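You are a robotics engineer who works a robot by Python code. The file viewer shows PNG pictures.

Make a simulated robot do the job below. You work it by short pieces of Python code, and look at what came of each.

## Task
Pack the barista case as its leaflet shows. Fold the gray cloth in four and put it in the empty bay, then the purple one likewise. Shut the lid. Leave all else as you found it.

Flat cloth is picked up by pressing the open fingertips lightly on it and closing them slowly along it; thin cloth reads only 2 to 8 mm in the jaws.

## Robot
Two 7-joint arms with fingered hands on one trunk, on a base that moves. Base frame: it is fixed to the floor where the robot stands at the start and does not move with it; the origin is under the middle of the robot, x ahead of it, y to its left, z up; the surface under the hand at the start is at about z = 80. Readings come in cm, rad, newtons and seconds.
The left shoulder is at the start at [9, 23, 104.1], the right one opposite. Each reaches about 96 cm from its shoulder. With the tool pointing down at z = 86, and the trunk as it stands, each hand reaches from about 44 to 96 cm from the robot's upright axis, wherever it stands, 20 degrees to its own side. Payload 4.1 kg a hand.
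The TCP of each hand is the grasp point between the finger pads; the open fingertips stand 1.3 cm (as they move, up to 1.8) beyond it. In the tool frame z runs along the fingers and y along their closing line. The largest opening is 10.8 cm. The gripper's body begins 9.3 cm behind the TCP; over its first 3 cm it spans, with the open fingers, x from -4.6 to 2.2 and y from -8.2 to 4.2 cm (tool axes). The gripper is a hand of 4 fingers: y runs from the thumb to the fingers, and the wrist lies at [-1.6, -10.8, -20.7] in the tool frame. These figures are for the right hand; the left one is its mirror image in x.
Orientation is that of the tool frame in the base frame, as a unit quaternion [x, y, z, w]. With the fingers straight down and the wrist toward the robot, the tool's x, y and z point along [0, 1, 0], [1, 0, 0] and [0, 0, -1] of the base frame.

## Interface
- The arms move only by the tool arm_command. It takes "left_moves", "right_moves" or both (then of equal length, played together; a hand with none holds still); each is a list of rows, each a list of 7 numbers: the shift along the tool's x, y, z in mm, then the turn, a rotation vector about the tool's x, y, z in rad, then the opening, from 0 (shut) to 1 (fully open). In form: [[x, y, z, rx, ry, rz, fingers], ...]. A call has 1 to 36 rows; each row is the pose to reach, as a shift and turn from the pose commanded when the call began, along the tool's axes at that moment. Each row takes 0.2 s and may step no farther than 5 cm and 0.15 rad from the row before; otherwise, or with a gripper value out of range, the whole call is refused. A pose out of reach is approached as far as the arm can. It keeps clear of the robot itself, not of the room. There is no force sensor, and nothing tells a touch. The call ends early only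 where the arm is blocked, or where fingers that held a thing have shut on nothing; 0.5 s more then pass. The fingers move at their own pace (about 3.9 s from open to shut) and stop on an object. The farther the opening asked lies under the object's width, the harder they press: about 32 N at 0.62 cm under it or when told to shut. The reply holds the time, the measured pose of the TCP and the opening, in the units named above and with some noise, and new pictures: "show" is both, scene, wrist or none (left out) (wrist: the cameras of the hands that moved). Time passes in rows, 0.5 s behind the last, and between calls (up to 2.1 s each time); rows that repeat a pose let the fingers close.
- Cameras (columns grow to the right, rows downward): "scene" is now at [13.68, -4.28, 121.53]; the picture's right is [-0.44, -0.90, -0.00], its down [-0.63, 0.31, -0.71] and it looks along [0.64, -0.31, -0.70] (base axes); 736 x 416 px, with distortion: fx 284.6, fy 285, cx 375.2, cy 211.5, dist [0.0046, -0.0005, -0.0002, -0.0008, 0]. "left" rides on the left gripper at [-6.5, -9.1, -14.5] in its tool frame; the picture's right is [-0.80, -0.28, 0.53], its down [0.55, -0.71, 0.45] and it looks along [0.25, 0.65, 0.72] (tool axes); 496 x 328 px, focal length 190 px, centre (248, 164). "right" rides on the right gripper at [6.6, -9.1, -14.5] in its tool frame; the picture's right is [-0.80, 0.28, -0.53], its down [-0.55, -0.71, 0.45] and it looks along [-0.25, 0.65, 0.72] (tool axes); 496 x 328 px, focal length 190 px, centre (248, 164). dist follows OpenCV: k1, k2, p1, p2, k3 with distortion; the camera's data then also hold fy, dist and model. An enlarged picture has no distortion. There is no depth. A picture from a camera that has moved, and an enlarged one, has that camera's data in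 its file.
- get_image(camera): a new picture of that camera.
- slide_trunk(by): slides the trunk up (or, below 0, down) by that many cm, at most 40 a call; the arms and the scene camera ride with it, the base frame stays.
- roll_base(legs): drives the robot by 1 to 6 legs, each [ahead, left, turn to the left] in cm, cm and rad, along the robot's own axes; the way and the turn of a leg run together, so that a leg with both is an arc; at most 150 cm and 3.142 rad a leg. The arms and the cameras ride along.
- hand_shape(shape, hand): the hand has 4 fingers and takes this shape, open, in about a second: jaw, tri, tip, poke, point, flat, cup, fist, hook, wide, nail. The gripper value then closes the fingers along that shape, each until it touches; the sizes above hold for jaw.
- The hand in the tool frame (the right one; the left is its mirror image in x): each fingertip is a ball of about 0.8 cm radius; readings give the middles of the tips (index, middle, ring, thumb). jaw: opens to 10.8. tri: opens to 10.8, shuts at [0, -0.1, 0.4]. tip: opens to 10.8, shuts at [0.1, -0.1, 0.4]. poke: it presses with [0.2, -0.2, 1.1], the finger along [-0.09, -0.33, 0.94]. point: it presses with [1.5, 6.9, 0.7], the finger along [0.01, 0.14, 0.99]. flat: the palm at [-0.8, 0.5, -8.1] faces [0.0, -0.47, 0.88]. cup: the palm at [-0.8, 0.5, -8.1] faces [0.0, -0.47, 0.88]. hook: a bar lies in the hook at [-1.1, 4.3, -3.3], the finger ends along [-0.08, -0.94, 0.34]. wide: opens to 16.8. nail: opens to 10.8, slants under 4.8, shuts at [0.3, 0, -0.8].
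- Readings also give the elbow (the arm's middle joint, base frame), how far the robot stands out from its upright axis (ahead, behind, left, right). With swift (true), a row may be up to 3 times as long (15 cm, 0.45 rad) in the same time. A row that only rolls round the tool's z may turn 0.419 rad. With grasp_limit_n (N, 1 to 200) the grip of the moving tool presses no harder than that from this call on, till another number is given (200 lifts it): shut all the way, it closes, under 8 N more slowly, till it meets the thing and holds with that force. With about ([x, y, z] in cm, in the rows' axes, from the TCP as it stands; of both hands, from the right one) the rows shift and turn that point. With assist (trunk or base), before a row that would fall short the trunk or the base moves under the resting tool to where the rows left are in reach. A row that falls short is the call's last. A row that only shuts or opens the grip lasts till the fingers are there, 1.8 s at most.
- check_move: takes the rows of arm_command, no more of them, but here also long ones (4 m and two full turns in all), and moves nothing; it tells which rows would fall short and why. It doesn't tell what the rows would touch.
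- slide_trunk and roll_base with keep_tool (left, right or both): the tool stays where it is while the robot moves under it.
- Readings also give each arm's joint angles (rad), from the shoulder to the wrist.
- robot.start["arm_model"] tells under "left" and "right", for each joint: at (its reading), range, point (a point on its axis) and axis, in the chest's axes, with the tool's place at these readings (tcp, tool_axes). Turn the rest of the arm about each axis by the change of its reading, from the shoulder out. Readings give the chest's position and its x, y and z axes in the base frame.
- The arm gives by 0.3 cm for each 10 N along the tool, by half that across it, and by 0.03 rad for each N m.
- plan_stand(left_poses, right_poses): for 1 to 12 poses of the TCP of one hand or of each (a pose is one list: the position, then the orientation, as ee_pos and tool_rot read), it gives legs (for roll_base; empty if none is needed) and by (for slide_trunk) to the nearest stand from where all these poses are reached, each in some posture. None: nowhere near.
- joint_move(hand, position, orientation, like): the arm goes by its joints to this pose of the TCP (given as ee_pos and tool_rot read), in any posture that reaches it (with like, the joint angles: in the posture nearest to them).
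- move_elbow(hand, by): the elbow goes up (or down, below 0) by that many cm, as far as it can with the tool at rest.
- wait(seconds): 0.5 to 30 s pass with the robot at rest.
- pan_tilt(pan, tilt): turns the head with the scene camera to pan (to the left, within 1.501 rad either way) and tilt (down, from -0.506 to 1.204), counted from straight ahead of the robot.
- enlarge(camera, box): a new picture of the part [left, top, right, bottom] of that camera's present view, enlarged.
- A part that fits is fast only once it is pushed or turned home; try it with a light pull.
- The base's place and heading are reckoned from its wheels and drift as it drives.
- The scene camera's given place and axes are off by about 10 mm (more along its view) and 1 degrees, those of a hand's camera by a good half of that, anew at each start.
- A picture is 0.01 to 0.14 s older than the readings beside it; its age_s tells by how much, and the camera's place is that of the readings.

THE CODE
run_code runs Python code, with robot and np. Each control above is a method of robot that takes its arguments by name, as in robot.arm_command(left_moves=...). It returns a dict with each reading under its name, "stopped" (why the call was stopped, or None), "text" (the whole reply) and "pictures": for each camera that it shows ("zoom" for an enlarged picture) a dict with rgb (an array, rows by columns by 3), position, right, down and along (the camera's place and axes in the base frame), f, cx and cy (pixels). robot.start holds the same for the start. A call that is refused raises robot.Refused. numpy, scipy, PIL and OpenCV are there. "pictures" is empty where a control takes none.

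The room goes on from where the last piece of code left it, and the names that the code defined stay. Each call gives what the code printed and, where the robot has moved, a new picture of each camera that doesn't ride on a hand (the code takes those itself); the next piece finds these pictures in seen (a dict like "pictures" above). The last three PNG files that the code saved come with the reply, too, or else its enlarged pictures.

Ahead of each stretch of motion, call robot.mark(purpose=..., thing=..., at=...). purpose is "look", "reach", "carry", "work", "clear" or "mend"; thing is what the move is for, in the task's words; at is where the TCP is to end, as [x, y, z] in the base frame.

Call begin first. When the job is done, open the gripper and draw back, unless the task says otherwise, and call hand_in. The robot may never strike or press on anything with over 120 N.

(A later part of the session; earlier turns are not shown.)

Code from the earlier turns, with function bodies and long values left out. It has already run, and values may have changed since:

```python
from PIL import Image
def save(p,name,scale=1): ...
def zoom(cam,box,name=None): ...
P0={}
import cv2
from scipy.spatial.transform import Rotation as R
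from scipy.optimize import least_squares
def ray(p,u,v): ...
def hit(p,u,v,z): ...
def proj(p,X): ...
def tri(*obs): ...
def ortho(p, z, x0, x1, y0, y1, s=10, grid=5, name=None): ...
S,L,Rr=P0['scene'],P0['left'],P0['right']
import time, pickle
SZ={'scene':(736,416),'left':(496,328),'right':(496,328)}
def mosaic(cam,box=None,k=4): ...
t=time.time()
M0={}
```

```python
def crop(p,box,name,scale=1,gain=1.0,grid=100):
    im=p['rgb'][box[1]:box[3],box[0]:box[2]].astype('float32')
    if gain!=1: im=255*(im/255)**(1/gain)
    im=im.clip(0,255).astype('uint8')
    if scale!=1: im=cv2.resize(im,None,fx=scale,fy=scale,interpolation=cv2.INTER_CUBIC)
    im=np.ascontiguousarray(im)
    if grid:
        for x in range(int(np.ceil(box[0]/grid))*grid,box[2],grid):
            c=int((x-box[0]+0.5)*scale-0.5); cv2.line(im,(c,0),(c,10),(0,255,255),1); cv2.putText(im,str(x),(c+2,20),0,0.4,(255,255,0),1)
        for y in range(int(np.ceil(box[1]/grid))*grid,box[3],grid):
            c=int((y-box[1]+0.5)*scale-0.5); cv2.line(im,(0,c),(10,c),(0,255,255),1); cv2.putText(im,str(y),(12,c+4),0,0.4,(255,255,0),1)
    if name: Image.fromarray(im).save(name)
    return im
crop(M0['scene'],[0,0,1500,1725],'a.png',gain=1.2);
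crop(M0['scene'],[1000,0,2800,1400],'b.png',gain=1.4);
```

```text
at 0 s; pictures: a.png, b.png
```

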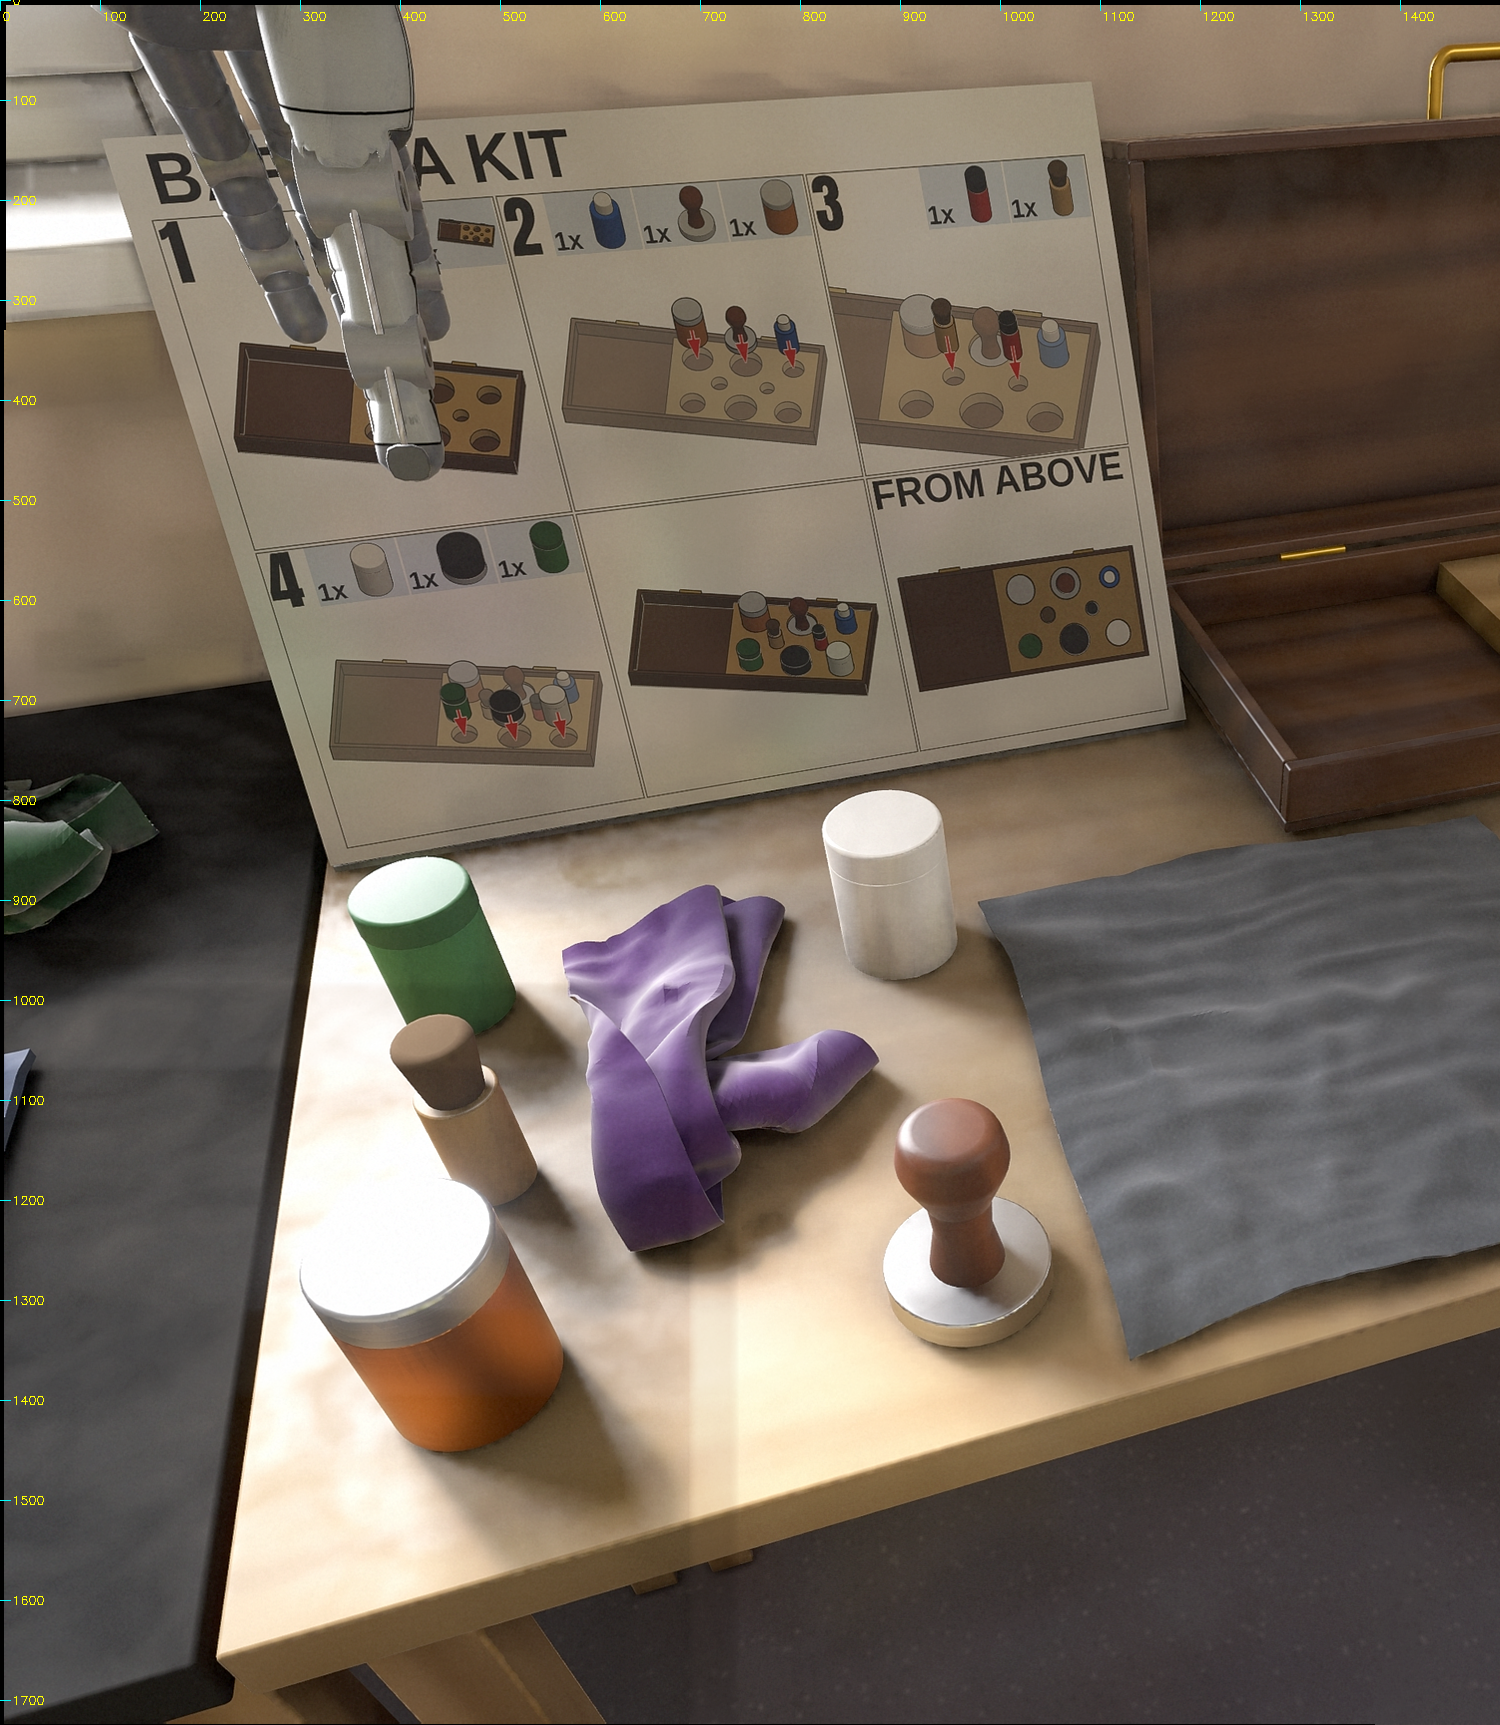

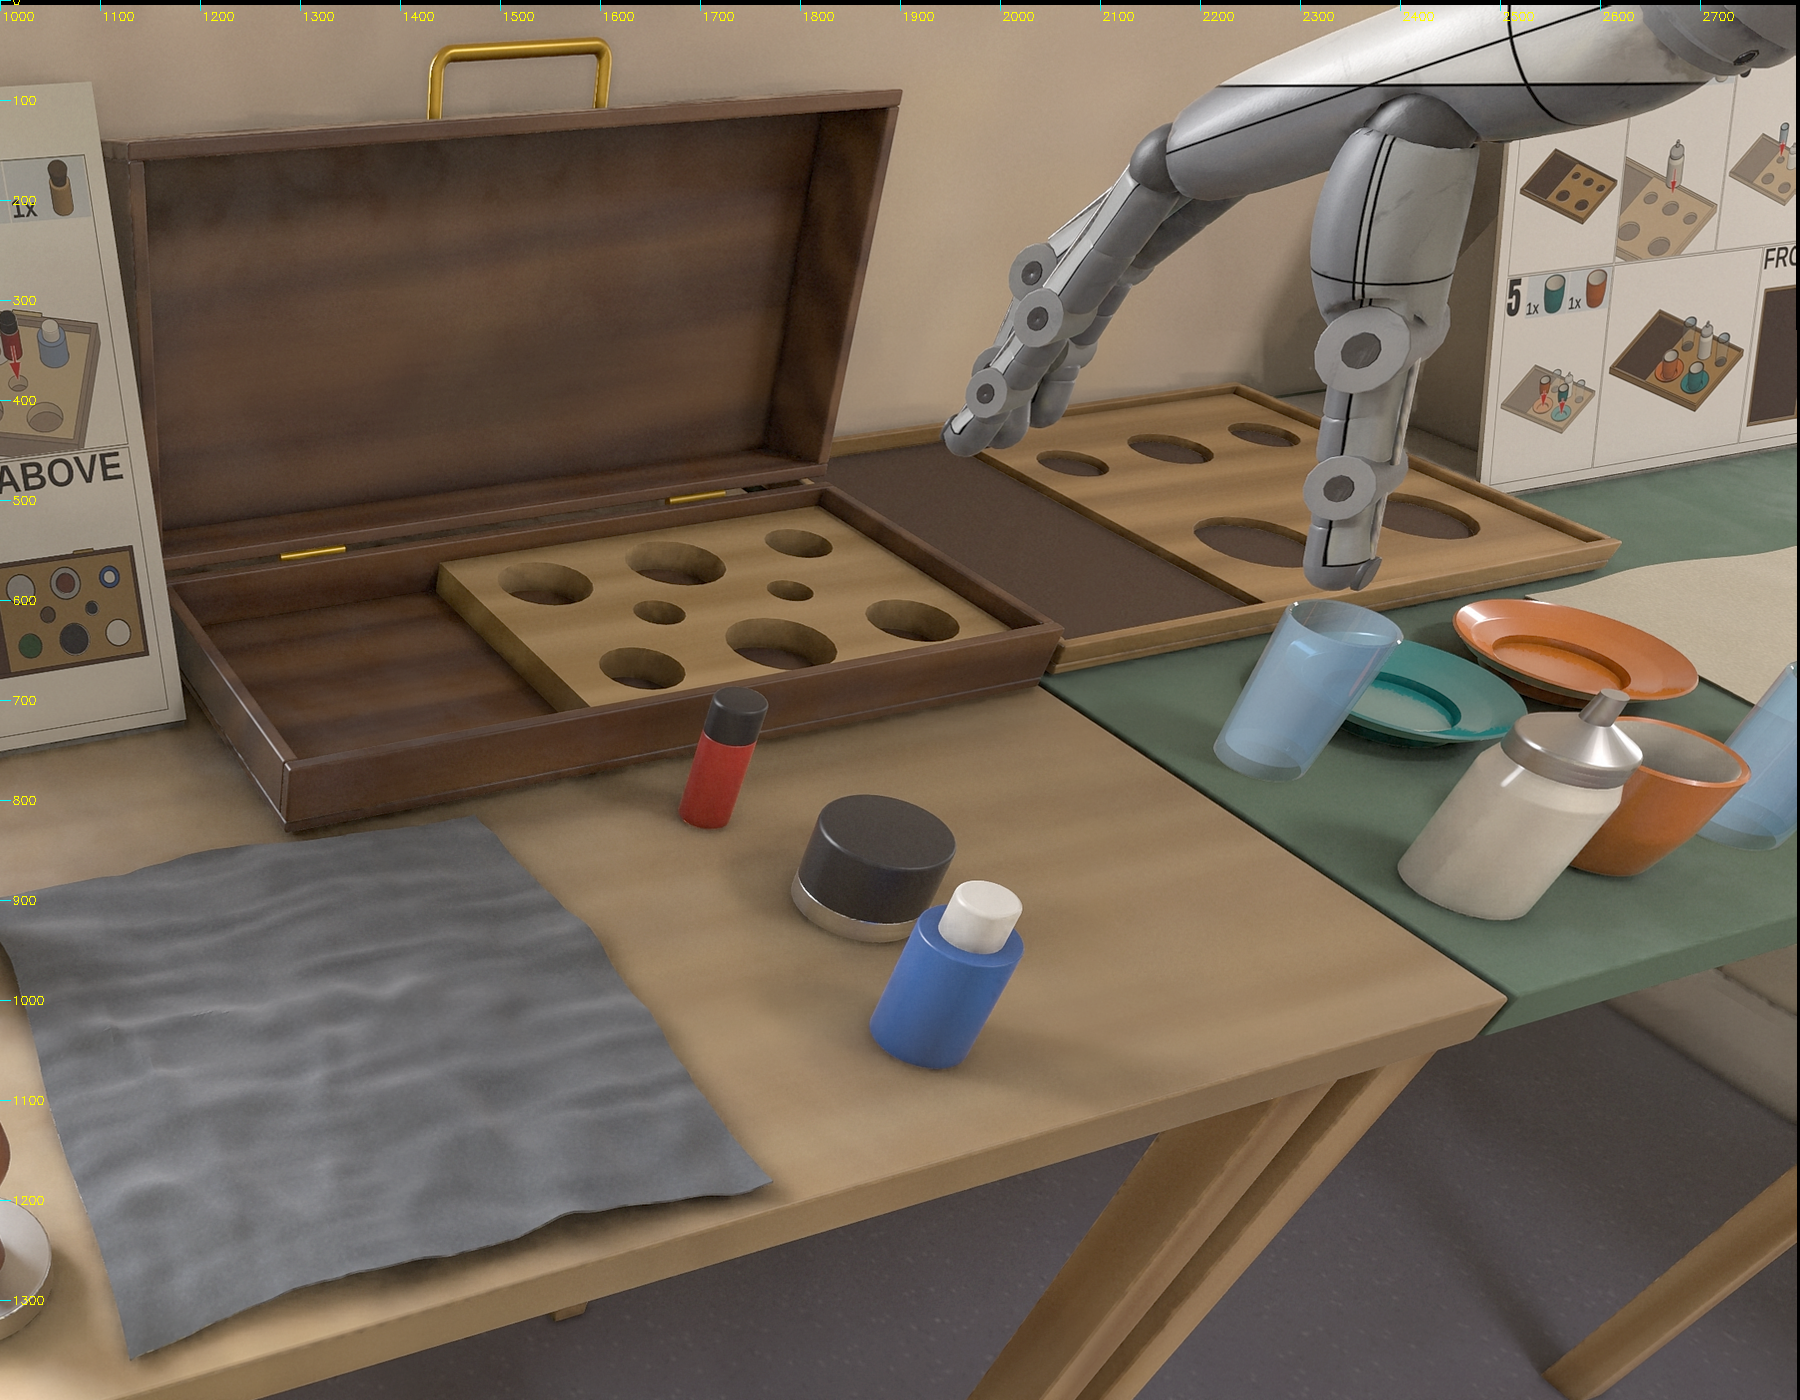

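```python
VIEWS={}; OBS=[]; KNOWN={}; PLANES={}
def addview(name,p,stand=0):
    p=dict(p); p['stand']=stand; p['name']=name; VIEWS[name]=p
for c in M0: addview(c[0].upper()+'0',M0[c],0)
def obs(view,d,sig=1.5):
    global OBS
    OBS=[o for o in OBS if not(o[0]==view and o[1] in d)]
    for k,uv in d.items(): OBS.append((view,k,np.array(uv[:2],float),uv[2] if len(uv)>2 else sig))
obs('S0',dict(ltl=(102,140),lbr=(1186,719),lbl=(331,865),cA=(574,513),cB=(865,478),bA=(645,797),bB=(918,751),ibr=(1168,709),ibl=(347,848),tA=(495,197),tB=(804,175),rm=(1128,446),
 gfl=(978,902),gfr=(1474,816),gnr=(1773,1183),pl=(563,950,3),pr=(879,1060,3),cfl=(1286,766,3),h1=(1281,557,3),h2=(1345,549,3),ins=(1439,563),wt=(882,823,3),gt=(410,891,3),brt=(432,1041,4),blt=(1988,902,2),bkt=(1887,837,2),rt=(1741,702,2),
 Ri=(1965,432,6),Rt=(2335,563,8),Lt=(405,440,10),Lr=(301,316,6)))
obs('L0',dict(ltl=(682,406),lbr=(1771,477),lbl=(1003,816),cA=(1084,529),cB=(1340,383),bA=(1198,718),bB=(1440,609),ibr=(1744,474),ibl=(1006,806),tA=(941,294),tB=(1213,91),rm=(1671,194),gfl=(1602,837),pl=(1194,924,3),pr=(1577,1116,3),h1=(1857,189,3),h2=(1968,131,3),wt=(1520,860,3),gt=(1081,965,3),brt=(1171,1239,4),
 Li=(953,630,5),Lm=(906,660,5),Lr=(851,685,5),Lt=(1042,1100,10)))
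obs('R0',dict(lbr=(750,350),bB=(579,185),ibr=(746,335),rm=(871,156),gfl=(396,245),gfr=(767,569),gnr=(322,943),pr=(96,190,3),cfl=(667,402,3),h1=(946,359,3),h2=(988,398,3),ins=(1032,471),wt=(292,81,3),blt=(730,964,2),bkt=(881,857,2),rt=(941,681,2),Ri=(1036,604,5),Rm=(1085,640,5),Rt=(932,1100,10)))
st=robot.start
def tipsworld(st,h):
    Rm=R.from_quat(st[h+'_tool_rot']).as_matrix()
    return np.array(st[h+'_ee_pos'])+np.array(st[h+'_fingertips'])@Rm.T
for h in ['left','right']:
    for n,X in zip('imrt',tipsworld(st,h)): KNOWN[h[0].upper()+n]=(X,0.12)
for v in VIEWS.values():
    for k,(X,s) in KNOWN.items():
        print(v['name'],k,proj(v,X).round(),[o[2] for o in OBS if o[0]==v['name'] and o[1]==k])
```

```text
S0 Li [496. 334.] []
S0 Lm [437. 343.] []
S0 Lr [372. 338.] [array([301., 316.])]
S0 Lt [494. 472.] [array([405., 440.])]
S0 Ri [2016.  436.] [array([1965.,  432.])]
S0 Rm [2054.  428.] []
S0 Rr [2091.  407.] []
S0 Rt [2388.  566.] [array([2335.,  563.])]
L0 Li [959. 622.] [array([953., 630.])]
L0 Lm [908. 656.] [array([906., 660.])]
L0 Lr [850. 684.] [array([851., 685.])]
L0 Lt [1056. 1106.] [array([1042., 1100.])]
L0 Ri [-9857.  2735.] []
L0 Rm [-8799.  2678.] []
L0 Rr [-7635.  2629.] []
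L0 Rt [-2273.   719.] []
R0 Li [  82. -801.] []
R0 Lm [  18. -861.] []
R0 Lr [ -59. -955.] []
R0 Lt [ -656. -1223.] []
R0 Ri [1023.  617.] [array([1036.,  604.])]
R0 Rm [1071.  653.] [array([1085.,  640.])]
R0 Rr [1127.  678.] []
R0 Rt [ 929. 1093.] [array([ 932., 1100.])]
at 0 s; pictures: none, as the robot has not moved
```

```python
from scipy.sparse import lil_matrix
CAL={c:np.zeros(6) for c in SZ}; STAND={0:np.zeros(3)}; STANDC={0:np.zeros(2)}; VERR={}; PTS={}
REF=0
def standT(s):
    d=STAND[s]; c=STANDC[s]; Rz=R.from_rotvec([0,0,d[2]]).as_matrix(); c3=np.r_[c,0]
    return Rz, c3+np.r_[d[:2],0]-Rz@c3     # told frame of stand s -> world
def fixcam(p,cam=None,world=True,verr=True):
    cam=cam or p['cam']; e=CAL[cam].copy()
    if verr and p.get('name') in VERR: e=e+VERR[p['name']]
    A=np.stack([p['right'],p['down'],p['along']],1).astype(float)
    U,_,Vt=np.linalg.svd(A); A=U@Vt
    pos=np.array(p['position'])+A@e[:3]; A=A@R.from_rotvec(e[3:]).as_matrix()
    if world and 'stand' in p:
        Rz,t=standT(p['stand']); A=Rz@A; pos=Rz@pos+t
    q=dict(p); q.update(position=pos,right=A[:,0],down=A[:,1],along=A[:,2]); return q
def V(n): return fixcam(VIEWS[n])
LEVEL=[]  # groups of points at the same height
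def bundle(verbose=True):
    names=sorted({o[1] for o in OBS if sum(q[1]==o[1] for q in OBS)>1 or o[1] in KNOWN})
    vs=sorted({o[0] for o in OBS}); ss=[s for s in STAND if s!=REF]
    for n in names:
        if n not in PTS:
            PTS[n]=KNOWN[n][0].copy() if n in KNOWN else tri(*[(V(o[0]),*o[2]) for o in OBS if o[1]==n])[0]
    for v in vs: VERR.setdefault(v,np.zeros(6))
    x0=np.concatenate([CAL[c] for c in SZ]+[STAND[s] for s in ss]+[VERR[v] for v in vs]+[PTS[n] for n in names])
    byv={v:[o for o in OBS if o[0]==v and o[1] in names] for v in vs}
    def unpack(x):
        i=0
        for c in SZ: CAL[c]=x[i:i+6].copy(); i+=6
        for s in ss: STAND[s]=x[i:i+3].copy(); i+=3
        for v in vs: VERR[v]=x[i:i+6].copy(); i+=6
        for n in names: PTS[n]=x[i:i+3].copy(); i+=3
    def res(x):
        unpack(x); r=[]
        for v in vs:
            if not byv[v]: continue
            q=V(v); X=np.array([PTS[o[1]] for o in byv[v]])
            e=((proj(q,X)-np.array([o[2] for o in byv[v]]))/np.array([o[3] for o in byv[v]])[:,None]).ravel()
            r.append(np.sign(e)*np.sqrt(2*4*(np.sqrt(1+e*e/4)-1)))
        r.append(CAL['scene']/np.array([.8,.8,1.2,.015,.015,.015]))
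        for c in ['left','right']: r.append(CAL[c]/np.array([.4,.4,.6,.008,.008,.008]))
        for s in ss: r.append(STAND[s]/np.array([1,1,.02]))
        for v in vs: r.append(VERR[v]/np.array([.05,.05,.05,.0012,.0012,.0012]))
        for n in names:
            if n in KNOWN:
                X=KNOWN[n][0]
                Rz,t=standT(KNOWN[n][2] if len(KNOWN[n])>2 else 0)
                r.append((PTS[n]-(Rz@X+t))/KNOWN[n][1])
        for g,s in LEVEL:
            z=np.array([PTS[n][2] for n in g if n in names]); r.append((z-z.mean())/s)
        return np.concatenate(r)
    sol=least_squares(res,x0,x_scale='jac'); res(sol.x)
    sd=np.sqrt(np.diag(np.linalg.inv(sol.jac.T@sol.jac)))
    if verbose:
        print('cost',sol.cost,'n',len(sol.fun)-len(x0))
        for i,c in enumerate(SZ): print(c,CAL[c].round(4),'sd',sd[6*i:6*i+6].round(4))
        for s in ss: print('stand',s,STAND[s].round(4))
        for o in OBS:
            if o[1] in names:
                e=proj(V(o[0]),PTS[o[1]])-o[2]
                if np.abs(e).max()>2.2*o[3]: print('  out',o[0],o[1],e.round(1))
    return names
np.set_printoptions(suppress=True,linewidth=160)
LEVEL=[(['lbl','lbr'],0.03),(['ibl','bA','bB','ibr'],0.03),(['cA','cB','rm'],0.03),(['h1','h2'],0.1)]
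for n in bundle(): print(n,PTS[n].round(2))
```

```text
cost 26.174575944057196 n 78
scene [0.9024 0.5029 0.9373 0.0078 0.017  0.0027] sd [0.3141 0.2788 0.1959 0.0054 0.0044 0.0032]
left [ 0.165  -0.3112 -0.7571 -0.0049 -0.0016 -0.0042] sd [0.1334 0.155  0.1898 0.0055 0.0041 0.0037]
right [-0.1255  0.1758  0.213  -0.0052 -0.0101 -0.0047] sd [0.157  0.1718 0.2086 0.0053 0.005  0.0032]
  out L0 lbl [-3.6  1.7]
  out R0 pr [-7.8  3.2]
Li [ 70.53  -6.05 104.93]
Lm [ 70.67  -4.18 104.89]
Lr [ 70.7   -2.33 105.31]
Lt [ 58.29  -4.47 105.06]
Ri [ 46.68 -53.16 101.81]
Rm [ 46.64 -55.01 101.83]
Rt [ 34.35 -54.79 101.87]
bA [77.44 -8.75 80.91]
bB [ 75.59 -22.13  80.91]
bkt [ 45.96 -57.45  83.55]
blt [ 38.14 -52.89  86.93]
brt [56.02  1.3  86.98]
cA [83.82 -9.69 92.35]
cB [ 81.94 -23.02  92.35]
cfl [ 62.37 -36.07  83.56]
gfl [ 63.07 -20.52  80.45]
gfr [ 59.26 -45.23  80.02]
gnr [ 34.37 -41.02  80.43]
gt [66.55  1.27 86.07]
h1 [ 81.53 -46.64  83.82]
h2 [ 80.97 -50.62  83.8 ]
ibl [79.19  4.49 80.91]
ibr [ 73.67 -35.37  80.91]
ins [ 79.39 -56.45  82.33]
lbl [78.97  5.32 80.42]
lbr [ 73.12 -36.13  80.44]
ltl [ 93.86   3.38 106.38]
pl [67.52 -3.18 80.7 ]
pr [ 55.22 -13.31  80.55]
rm [ 80.14 -36.27  92.35]
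rt [ 54.53 -55.79  86.25]
tA [ 90.21 -10.61 103.76]
tB [ 88.25 -23.92 103.8 ]
wt [ 62.35 -16.62  86.41]
at 0 s; pictures: none, as the robot has not moved
```

```python
S=V('S0')
def circ(p,pts,z):
    X=np.array([hit(p,u,v,z)[:2] for u,v in pts]); A=np.c_[2*X,np.ones(len(X))]; s=np.linalg.lstsq(A,(X**2).sum(1),rcond=None)[0]
    return s[:2],np.sqrt(s[2]+s[0]**2+s[1]**2)
def circfit(p,c0,r0,z,sign=0,w=0.35,n=120,arc=None,show=None):
    # radial edge search about a circle
    c=np.array(c0[:2],float); r=r0
    g=cv2.GaussianBlur(p['rgb'].astype('float32'),(0,0),1.0)
    for it in range(3):
        th=np.linspace(0,2*np.pi,n,endpoint=False) if arc is None else np.linspace(arc[0],arc[1],n)
        rr=r+np.linspace(-w,w,41)
        X=np.stack([c[0]+np.cos(th)[:,None]*rr,c[1]+np.sin(th)[:,None]*rr,np.full((n,41),z)],-1)
        uv=proj(p,X).astype('float32'); I=cv2.remap(g,uv[...,0],uv[...,1],cv2.INTER_LINEAR)
        d=np.gradient(I,axis=1); e=np.linalg.norm(d,axis=2) if sign==0 else sign*d.sum(2)
        k=e[:,2:-2].argmax(1)+2; Pp=X[np.arange(n),k,:2]
        f=lambda x:np.linalg.norm(Pp-x[:2],axis=1)-x[2]
        s=least_squares(f,np.r_[c,r],loss='cauchy',f_scale=0.03); c=s.x[:2]; r=s.x[2]; w=max(w*0.6,0.15)
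    return c,r,float(np.mean(np.abs(s.fun)<0.05))
hp=dict(orange=(1545,583),tamper=(1675,564),blue=(1798,544),brush=(1659,612),red=(1790,590),green=(1642,668),black=(1781,644),white=(1912,621))
hr=dict(orange=2.7,tamper=2.85,blue=2.0,brush=1.4,red=1.25,green=2.15,black=2.85,white=2.45)
HOLE={}
for k,uv in hp.items():
    c,r,q=circfit(S,hit(S,*uv,82.33),hr[k],82.33,1); HOLE[k]=(c,r); print(k,c.round(2),round(r,2),q)
print('table corners',hit(S,217,1657,79.9),hit(S,2506,998,79.9),hit(S,2042,682,79.9),hit(S,328,868,79.9))
print('case top corners',[hit(S,*uv,83.56).round(2) for uv in [(1286,766),(2063,626),(1828,487),(1168,583)]])
print('gray near-left',hit(S,1131,1360,80.2))
print('tamper base',circ(S,[(883,1265),(1051,1255),(965,1326),(915,1213),(1030,1210)],81.0))
print('orange base',circ(S,[(440,1451),(563,1360),(520,1425),(400,1430)],79.9))
print('white base',circ(S,[(893,979),(957,937),(850,960),(935,966)],79.9))
print('blue base',circ(S,[(1870,1025),(1930,1068),(1970,1052),(1890,1055)],79.9))
print('red base',circ(S,[(1680,812),(1710,828),(1728,821),(1692,824)],79.9))
print('black base',circ(S,[(1792,895),(1880,942),(1830,931),(1805,915)],79.9))
ortho(S,82.33,52,88,-84,-32,s=28,name='o.png');
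ortho(S,80,28,82,-64,14,s=18,name='o2.png');
```

```text
orange [ 74.61 -60.65] 2.75 0.825
tamper [ 73.38 -69.41] 2.94 0.7666666666666667
blue [ 72.19 -78.16] 2.0 0.8583333333333333
brush [ 68.83 -64.31] 1.46 0.9
red [ 67.62 -73.06] 1.31 0.875
green [ 64.26 -59.21] 2.26 0.925
black [ 63.06 -67.98] 2.95 0.7583333333333333
white [ 61.83 -76.71] 2.5 0.8416666666666667
table corners [40.85825705 11.0578073  79.9       ] [ 28.54667397 -77.71727117  79.9       ] [ 56.26791263 -82.19230003  79.9       ] [79.57808657  5.67778135 79.9       ]
case top corners [array([ 62.63, -36.13,  83.56]), array([ 56.14, -81.41,  83.56]), array([ 75.64, -83.55,  83.56]), array([ 81.89, -39.5 ,  83.56])]
gray near-left [ 38.12583341 -16.34550091  80.2       ]
tamper base (array([ 43.95406977, -12.85888656]), np.float64(2.890907507485799))
orange base (array([47.26823866,  3.21233112]), np.float64(2.6783742842639198))
white base (array([ 62.6257345 , -16.65550016]), np.float64(2.4419236685496006))
blue base (array([ 38.08442136, -52.84127507]), np.float64(1.9739704691214601))
red base (array([ 54.56598545, -55.8201298 ]), np.float64(1.1780396169306766))
black base (array([ 45.95756561, -57.34988679]), np.float64(2.9045391996074894))
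at 0 s; pictures: o.png, o2.png
```

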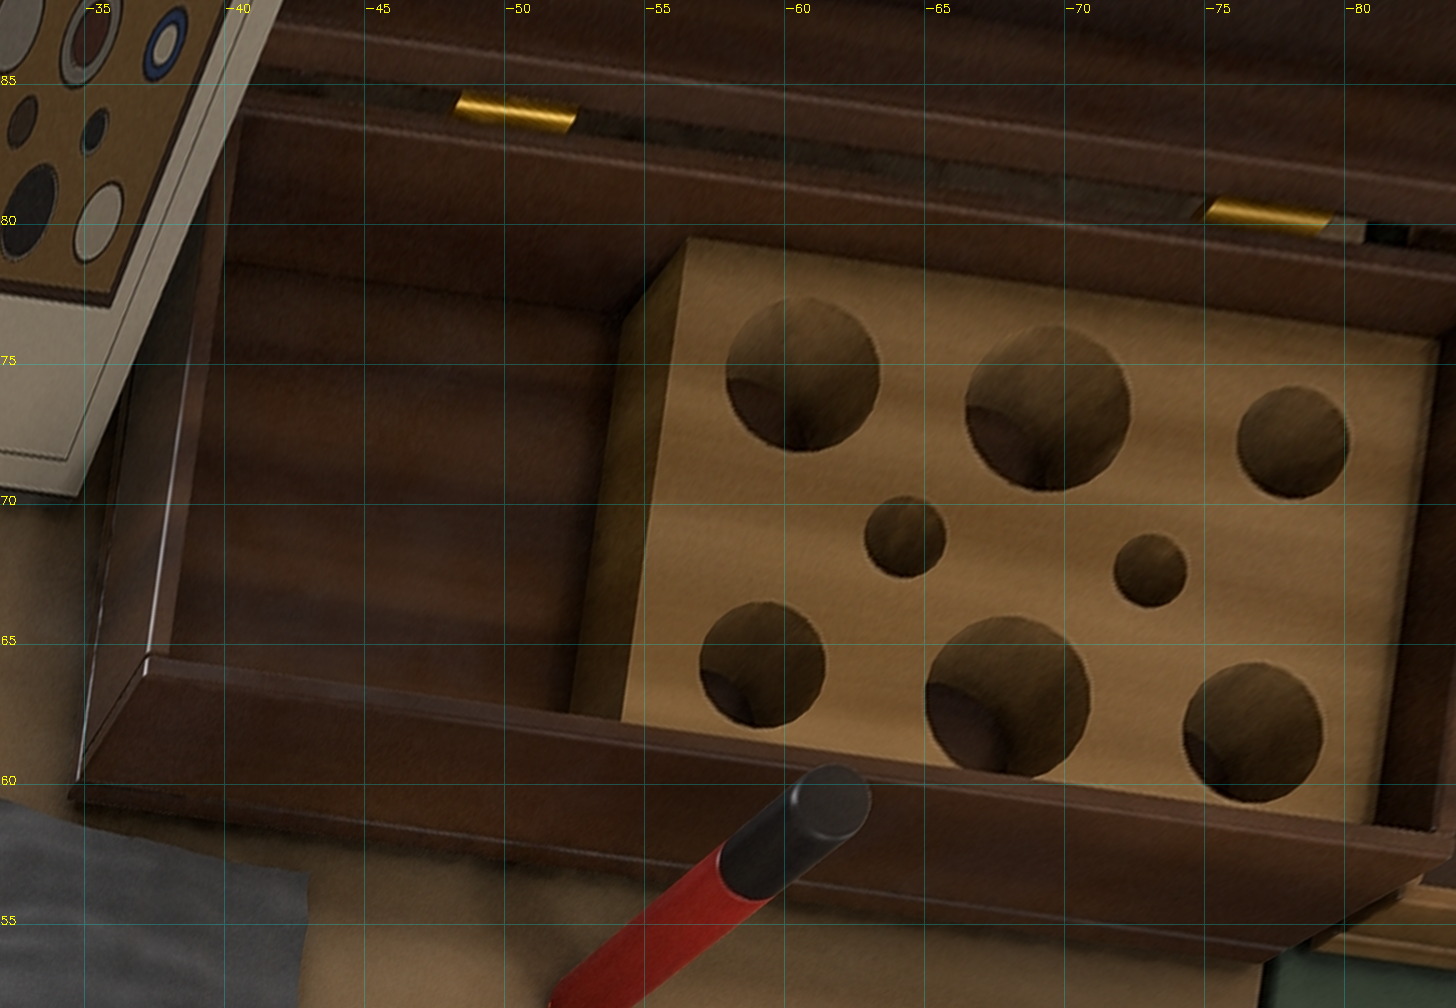

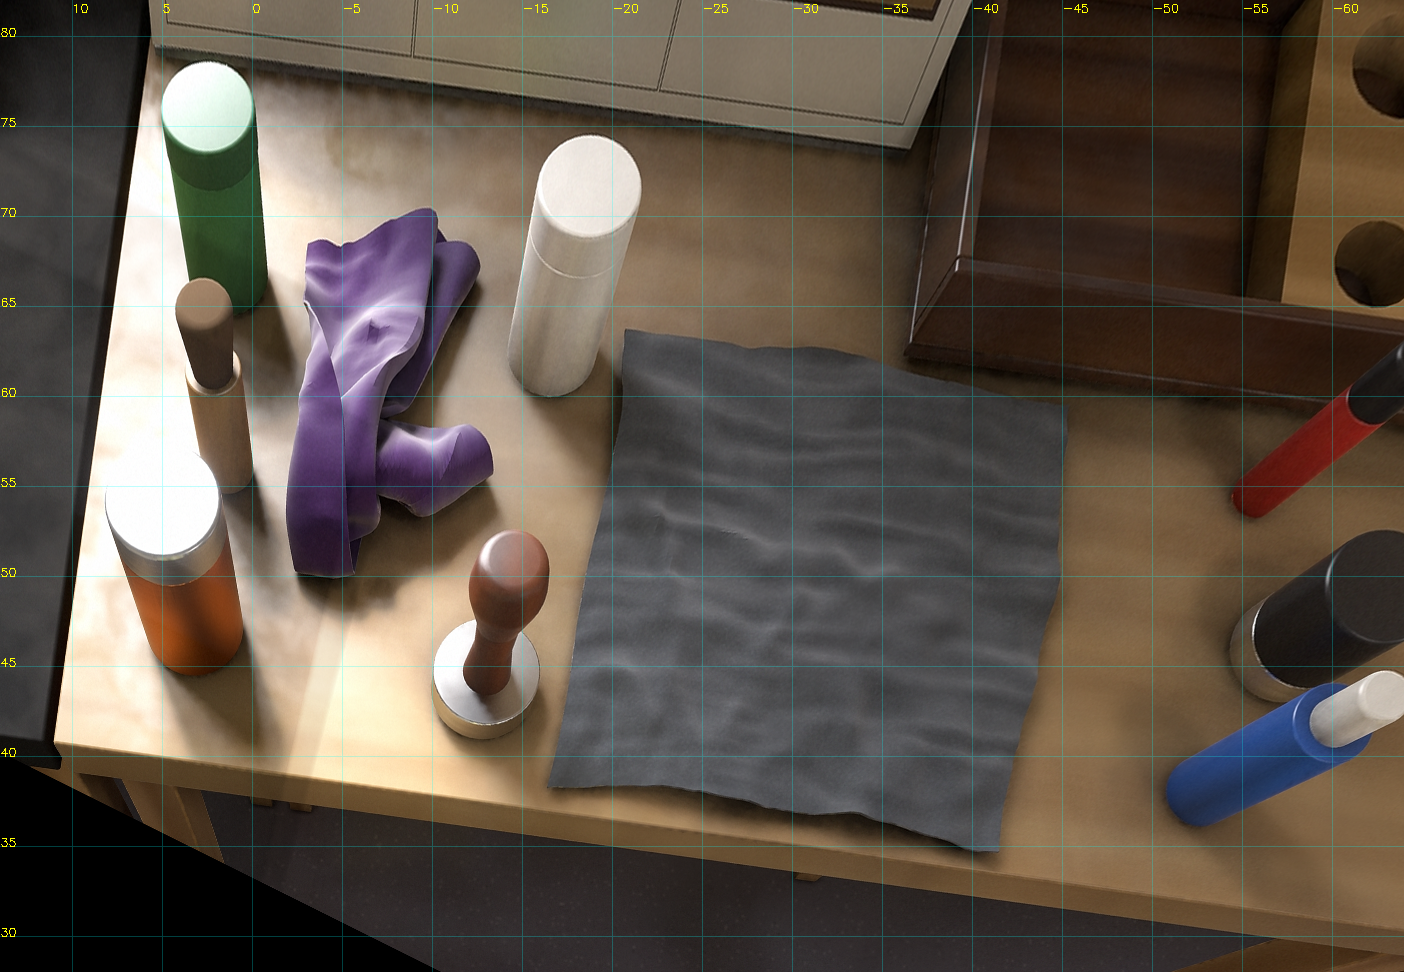

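```python
AM=robot.start['arm_model']
def fk(h,q,full=False):
    m=AM[h]; Rm=np.eye(3); t=np.zeros(3); pts=[]; axs=[]
    for i in range(7):
        a=np.array(m['axis'][i]); a=a/np.linalg.norm(a); p=np.array(m['point'][i])
        pts.append(Rm@p+t); axs.append(Rm@a)
        Ri=R.from_rotvec(a*(q[i]-m['at'][i])).as_matrix()
        t=Rm@(p-Ri@p)+t; Rm=Rm@Ri
    T=R.from_matrix(np.array(m['tool_axes']).T).as_matrix()
    if full: return Rm@np.array(m['tcp'])+t,Rm@T,np.array(pts),np.array(axs)
    return Rm@np.array(m['tcp'])+t,Rm@T
def Rdown(yaw=0,pitch=0,roll=0):
    # yaw: heading of tool y (thumb->fingers); pitch>0: fingers point outward along that heading; roll about heading
    B=np.array([[0,1,0],[1,0,0],[0,0,-1.]]).T
    return (R.from_rotvec([0,0,yaw])*R.from_rotvec([roll,0,0])*R.from_rotvec([0,-pitch,0])).as_matrix()@B
def ik(h,p,Rm,q0,iters=60):
    q=np.array(q0,float); rg=np.array(AM[h]['range']); lo=rg[:,0]+0.04; hi=rg[:,1]-0.04
    for it in range(iters):
        P,T,pts,axs=fk(h,q,True)
        e=np.r_[p-P,20*R.from_matrix(Rm@T.T).as_rotvec()]
        if np.linalg.norm(e)<0.02: break
        J=np.r_[np.cross(axs,P-pts).T,20*axs.T]
        w=1/(1+ (0.15/np.maximum(np.minimum(q-lo,hi-q),1e-2))**2)
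        Jw=J*w; e2=e*min(1,8/np.linalg.norm(e))
        q=np.clip(q+w*(J.T@np.linalg.solve(Jw@J.T+1.0*np.eye(6),e2)),lo,hi)
    return q,np.linalg.norm(e)
TH=-0.138
def Tw(u,v): return np.array([u*np.cos(TH)-v*np.sin(TH),u*np.sin(TH)+v*np.cos(TH)])
def wT(x,y): return np.array([x*np.cos(TH)+y*np.sin(TH),-x*np.sin(TH)+y*np.cos(TH)])
print('base bits',[hit(S if False else fixcam(P0['scene'],'scene'),*uv,z).round() for uv,z in [((567,345),25),((650,285),25),((555,365),45),((485,414),45)]])
def test(h,stand,u,v,z,yaw,dz=0,pitch=0):
    su,sv=stand[:2]; a=stand[2] if len(stand)>2 else 0
    d=R.from_rotvec([0,0,-a]).apply([u-su,v-sv,0])
    p=np.array([d[0]-0.3,d[1],z-101.2-dz]); q,e=ik(h,p,Rdown(yaw-a,pitch),AM[h]['at'],150)
    rg=np.array(AM[h]['range']); P,T,pts,_=fk(h,q,True)
    return 'err %.1f q %s elbow %s wrist %s'%(e,q.round(2),pts[3].round(),pts[5].round())
for stand in [(2,-42),(6,-42),(4,-48)]:
    print(stand)
    for n,u,v,yaw in [('tamperH',82.2,-58.65,-0.5),('tamperH',82.2,-58.65,-0.2),('orangeH',82.2,-49.8,-0.3),('brushH',77,-54.2,-0.7),('whiteH',71.8,-67.5,-0.6),('greenH',71.8,-49.8,-0.3),('orange',46.4,9.7,0.4),('green',65.7,10.4,0.4),('white',64.2,-7.9,0),('tamper',45.3,-6.7,0)]:
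        print('  L',n,yaw,test('left',stand,u,v,86,yaw))
    for n,u,v,yaw in [('blueH',82.2,-67.5,0),('redH',77,-63.1,0.7),('black',53.4,-50.5,0.5),('red',61.7,-47.8,0.5)]:
        print('  R',n,yaw,test('right',stand,u,v,86,yaw))
```

```text
base bits [array([ 17., -78.,  25.]), array([  18., -127.,   25.]), array([ 15., -56.,  45.]), array([ 15., -34.,  45.])]
(2, -42)
  L tamperH -0.5 err 0.8 q [ 1.7   0.11 -1.34  0.4  -1.57  0.94 -2.96] elbow [45. 12.  5.] wrist [ 70. -10.   5.]
  L tamperH -0.2 err 0.0 q [ 1.73  0.01 -1.23  0.28 -1.83  1.05 -2.68] elbow [44.  8.  5.] wrist [ 70. -13.   5.]
  L orangeH -0.3 err 0.0 q [ 1.63  0.34 -1.26  0.73 -1.82  1.05 -2.66] elbow [47. 21.  5.] wrist [70. -3.  5.]
  L brushH -0.7 err 0.5 q [ 1.64  0.38 -1.34  0.88 -1.57  0.94 -2.96] elbow [47. 22.  5.] wrist [67. -4.  5.]
  L whiteH -0.6 err 0.0 q [ 1.71  0.08 -1.23  0.7  -1.79  1.03 -2.72] elbow [45. 11.  5.] wrist [ 61. -18.   5.]
  L greenH -0.3 err 0.0 q [ 1.65  0.52 -1.32  1.28 -1.92  1.15 -2.25] elbow [47. 27.  8.] wrist [60. -3.  5.]
  L orange 0.4 err 0.0 q [ 1.35  2.1  -1.47  2.1  -1.78  0.89 -2.27] elbow [ 3. 59. 14.] wrist [34. 49.  5.]
  L green 0.4 err 0.0 q [ 1.34  1.62 -1.37  1.53 -1.76  0.97 -2.4 ] elbow [21. 59. 10.] wrist [53. 50.  5.]
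  L white 0 err 0.0 q [ 1.39  1.48 -1.31  1.81 -1.8   1.   -2.38] elbow [26. 57. 10.] wrist [51. 36.  5.]
  L tamper 0 err 0.0 q [ 1.37  1.93 -1.32  2.36 -1.82  0.95 -2.21] elbow [10. 60. 13.] wrist [32. 37.  5.]
  R blueH 0 err 19.6 q [-1.11  2.53  0.59  1.27 -0.37  0.26  2.96] elbow [ 28. -49.  18.] wrist [ 60. -46.   8.]
  R redH 0.7 err 15.4 q [-1.11  2.53  0.76  1.37 -0.17  0.4   2.23] elbow [ 28. -48.  19.] wrist [ 60. -41.  11.]
  R black 0.5 err 4.6 q [-1.11  2.53  1.12  2.37  0.92 -0.72  1.5 ] elbow [ 28. -48.  19.] wrist [ 42. -19.   7.]
  R red 0.5 err 14.2 q [-0.94  2.53  0.69  1.85 -0.58  0.1   2.96] elbow [ 26. -47.  22.] wrist [ 50. -29.   7.]
(6, -42)
  L tamperH -0.5 err 0.0 q [ 1.66  0.21 -1.23  0.68 -1.77  1.02 -2.79] elbow [46. 16.  5.] wrist [ 67. -10.   5.]
  L tamperH -0.2 err 0.0 q [ 1.72  0.17 -1.3   0.68 -1.89  1.12 -2.41] elbow [46. 14.  6.] wrist [ 66. -13.   5.]
  L orangeH -0.3 err 0.0 q [ 1.63  0.43 -1.29  0.98 -1.86  1.09 -2.48] elbow [47. 24.  6.] wrist [66. -3.  5.]
  L brushH -0.7 err 0.0 q [ 1.59  0.43 -1.23  1.08 -1.73  1.01 -2.83] elbow [47. 25.  4.] wrist [63. -4.  5.]
  L whiteH -0.6 err 0.0 q [ 1.72  0.14 -1.27  0.92 -1.84  1.06 -2.54] elbow [46. 13.  6.] wrist [ 57. -18.   5.]
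  L greenH -0.3 err 0.0 q [ 1.67  0.56 -1.33  1.44 -1.94  1.19 -2.12] elbow [46. 29.  9.] wrist [56. -3.  5.]
  L orange 0.4 err 0.0 q [ 1.36  2.22 -1.5   2.18 -1.77  0.86 -2.3 ] elbow [-1. 58. 15.] wrist [30. 49.  5.]
  L green 0.4 err 0.0 q [ 1.34  1.71 -1.39  1.67 -1.77  0.96 -2.35] elbow [18. 60. 11.] wrist [49. 50.  5.]
  L white 0 err 0.0 q [ 1.39  1.57 -1.31  1.94 -1.81  1.   -2.32] elbow [23. 58. 10.] wrist [47. 36.  5.]
  L tamper 0 err 0.0 q [ 1.31  2.04 -1.27  2.47 -1.8   0.92 -2.2 ] elbow [ 6. 60. 14.] wrist [28. 37.  5.]
  R blueH 0 err 15.8 q [-1.09  2.53  0.56  1.38 -0.38  0.23  2.96] elbow [ 28. -49.  19.] wrist [ 58. -44.   5.]
  R redH 0.7 err 11.0 q [-1.11  2.53  0.79  1.45 -0.33  0.41  2.36] elbow [ 28. -48.  19.] wrist [ 59. -38.  10.]
  R black 0.5 err 3.5 q [-1.11  2.53  1.13  2.47  0.88 -0.79  1.57] elbow [ 28. -48.  19.] wrist [ 39. -18.   7.]
  R red 0.5 err 12.8 q [-0.85  2.53  0.6   1.99 -0.53  0.01  2.96] elbow [ 25. -47.  23.] wrist [ 46. -27.   7.]
(4, -48)
  L tamperH -0.5 err 0.0 q [ 1.61  0.33 -1.23  0.76 -1.74  1.02 -2.85] elbow [47. 21.  4.] wrist [69. -4.  5.]
  L tamperH -0.2 err 0.0 q [ 1.67  0.3  -1.3   0.77 -1.88  1.1  -2.45] elbow [47. 19.  6.] wrist [68. -7.  5.]
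  L orangeH -0.3 err 0.0 q [ 1.59  0.53 -1.28  1.   -1.83  1.06 -2.58] elbow [47. 28.  6.] wrist [68.  3.  5.]
  L brushH -0.7 err 0.0 q [ 1.54  0.54 -1.22  1.11 -1.67  1.   -2.94] elbow [47. 29.  4.] wrist [65.  2.  5.]
  L whiteH -0.6 err 0.0 q [ 1.67  0.29 -1.27  1.04 -1.82  1.06 -2.57] elbow [47. 19.  6.] wrist [ 59. -12.   5.]
  L greenH -0.3 err 0.0 q [ 1.61  0.68 -1.32  1.47 -1.92  1.15 -2.22] elbow [45. 34.  8.] wrist [58.  3.  5.]
  L orange 0.4 err 0.0 q [ 1.33  2.2  -1.55  1.98 -1.64  0.76 -2.53] elbow [-0. 59. 15.] wrist [32. 55.  5.]
  L green 0.4 err 0.0 q [ 1.29  1.7  -1.39  1.46 -1.64  0.89 -2.58] elbow [18. 60. 10.] wrist [51. 56.  5.]
  L white 0 err 0.0 q [ 1.33  1.62 -1.31  1.8  -1.7   0.91 -2.55] elbow [21. 59. 10.] wrist [49. 42.  5.]
  L tamper 0 err 0.0 q [ 1.3   2.12 -1.39  2.3  -1.68  0.77 -2.5 ] elbow [ 3. 59. 15.] wrist [30. 43.  5.]
  R blueH 0 err 21.2 q [-1.09  2.53  0.56  1.42 -0.29  0.14  2.96] elbow [ 28. -49.  19.] wrist [ 58. -44.   5.]
  R redH 0.7 err 16.7 q [-1.11  2.53  0.86  1.43 -0.42  0.37  2.51] elbow [ 28. -48.  19.] wrist [ 59. -36.  11.]
  R black 0.5 err 9.8 q [-1.11  2.53  1.19  2.41  0.87 -0.79  1.65] elbow [ 28. -48.  20.] wrist [ 40. -17.   9.]
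  R red 0.5 err 16.4 q [-1.11  2.53  1.18  2.2   0.93 -0.68  1.55] elbow [ 28. -48.  20.] wrist [ 47. -20.  11.]
at 0 s; pictures: none, as the robot has not moved
```

```python
rng=np.random.default_rng(0)
def sols(h,p,Rm,n=40):
    rg=np.array(AM[h]['range']); out=[]
    for i in range(n):
        q,e=ik(h,p,Rm,rng.uniform(rg[:,0],rg[:,1]),150)
        if e<0.1:
            P,T,pts,_=fk(h,q,True); out.append((q,pts[3]))
    return out
for p,yaw in [([40,-53.7,1.5],0),([78,-22,-15],0),([50,-5,-15],0.5)]:
    print(p,yaw)
    for q,e in sorted(sols('right',np.array(p,float),Rdown(yaw),30),key=lambda a:a[0][0]): print('  ',q.round(2),e.round())
```

```text
[40, -53.7, 1.5] 0
   [-1.11  1.58  1.56  2.17  1.74 -1.3   0.44] [ -2. -60.   9.]
   [-1.11  1.58  1.56  2.17  1.74 -1.3   0.44] [ -2. -60.   9.]
   [-1.06  1.58  1.52  2.17  1.73 -1.32  0.45] [ -2. -60.   9.]
   [ 0.69  2.53 -0.72  2.18  2.28 -0.69  0.08] [ -4. -48.  27.]
   [ 0.77  2.49 -0.76  2.19  2.2  -0.74  0.14] [ -4. -50.  26.]
   [ 1.93  0.41  1.51  1.85 -1.39 -1.96 -1.77] [ 44. -26.  18.]
   [1.95 0.38 1.57 2.25 1.6  1.94 0.97] [ 44. -24.  18.]
   [ 2.27  2.29 -1.76  2.25  1.7  -1.4   0.42] [ -1. -60.   6.]
   [ 2.63  0.57  2.09  1.85 -1.93 -1.12 -1.69] [ 27. -26.  37.]
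   [ 2.69  0.6   2.14  1.85 -1.99 -1.04 -1.65] [ 25. -27.  38.]
   [2.73 0.59 2.02 2.23 1.3  1.   1.07] [ 23. -26.  39.]
   [ 2.92  2.4  -2.18  2.23  1.55 -1.72  0.44] [  5. -60.  -2.]
   [2.93 0.71 2.1  2.22 1.15 0.76 1.17] [ 16. -30.  41.]
   [ 2.93  2.4  -2.18  2.23  1.55 -1.72  0.44] [  5. -60.  -2.]
   [2.93 0.71 2.1  2.22 1.15 0.76 1.17] [ 16. -30.  41.]
   [2.93 0.71 2.1  2.22 1.15 0.76 1.17] [ 16. -30.  41.]
[78, -22, -15] 0
   [ 0.99  0.47 -0.34  1.52  0.49 -1.69  0.55] [ 42. -34. -15.]
   [ 1.01  0.49 -0.04  1.32 -2.71  1.66 -2.94] [ 42. -35. -13.]
   [ 1.01  0.12  0.1   1.42  0.04 -1.77  0.16] [ 42. -22. -17.]
   [ 1.08 -0.04  0.7   1.49  2.82  1.74  2.73] [ 42. -17. -16.]
   [ 1.09 -0.04  0.35  1.37 -0.2  -1.73 -0.04] [ 42. -16. -16.]
   [ 1.15 -0.15  0.87  1.52  2.67  1.7   2.6 ] [ 42. -13. -15.]
   [ 1.44 -0.3   1.12  1.28 -0.77 -1.48 -0.45] [42. -6. -7.]
   [ 1.46  0.99 -1.38  1.63  1.1  -1.1   1.1 ] [ 40. -45.   6.]
   [ 1.55 -0.35  1.57  1.6   2.28  1.41  2.23] [41. -4. -5.]
   [ 2.04  0.82 -2.44  1.24 -0.98  0.48 -2.6 ] [ 40. -35.  21.]
   [ 2.11 -0.09  2.53  1.21 -1.65 -0.78 -0.72] [41. -6. 15.]
   [ 2.11 -0.14  2.53  1.62  1.91  0.83  1.88] [40. -4. 14.]
   [ 2.11 -0.14  2.53  1.62  1.91  0.82  1.88] [40. -4. 14.]
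   [ 2.11 -0.14  2.53  1.63  1.91  0.82  1.88] [40. -4. 14.]
   [ 2.13  0.78 -2.52  1.63  1.45 -0.36  1.4 ] [ 39. -33.  24.]
   [ 2.13  0.78 -2.52  1.63  1.45 -0.36  1.41] [ 39. -33.  24.]
   [ 2.13  0.77 -2.53  1.63  1.45 -0.36  1.41] [ 39. -33.  24.]
   [ 2.13  0.77 -2.53  1.63  1.45 -0.36  1.41] [ 39. -33.  24.]
   [ 2.13  0.77 -2.53  1.63  1.45 -0.36  1.41] [ 39. -33.  24.]
   [ 2.13  0.77 -2.53  1.63  1.45 -0.36  1.41] [ 39. -33.  24.]
[50, -5, -15] 0.5
   [ 0.89  0.52 -0.63  2.46  0.81 -1.96  0.97] [ 39. -36. -18.]
   [ 0.91  0.5  -0.34  2.16 -2.29  1.96 -2.56] [ 40. -36. -17.]
   [ 1.28  0.91 -0.9   2.14 -2.    1.45 -2.19] [ 41. -44.   0.]
   [ 2.14  0.99 -2.19  2.46  0.72 -0.73  1.83] [ 36. -39.  25.]
   [ 2.32  0.85 -2.19  2.13 -1.87  0.51 -1.71] [ 34. -33.  30.]
   [ 2.38  0.84 -2.52  2.41  0.43 -0.49  2.2 ] [ 33. -33.  31.]
   [ 2.38  0.84 -2.52  2.41  0.42 -0.48  2.21] [ 33. -33.  31.]
   [ 2.39  0.83 -2.52  2.41  0.42 -0.48  2.22] [ 33. -33.  31.]
   [ 2.54  0.62 -2.44  2.13 -2.09  0.25 -1.29] [ 31. -24.  35.]
   [ 2.56  0.6  -2.45  2.14 -2.13  0.24 -1.23] [ 30. -23.  35.]
   [ 2.56  0.6  -2.45  2.14 -2.15  0.24 -1.21] [ 30. -23.  35.]
   [ 2.66  0.42 -2.52  2.25 -2.82  0.26 -0.37] [ 28. -16.  36.]
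at 0 s; pictures: none, as the robot has not moved
```

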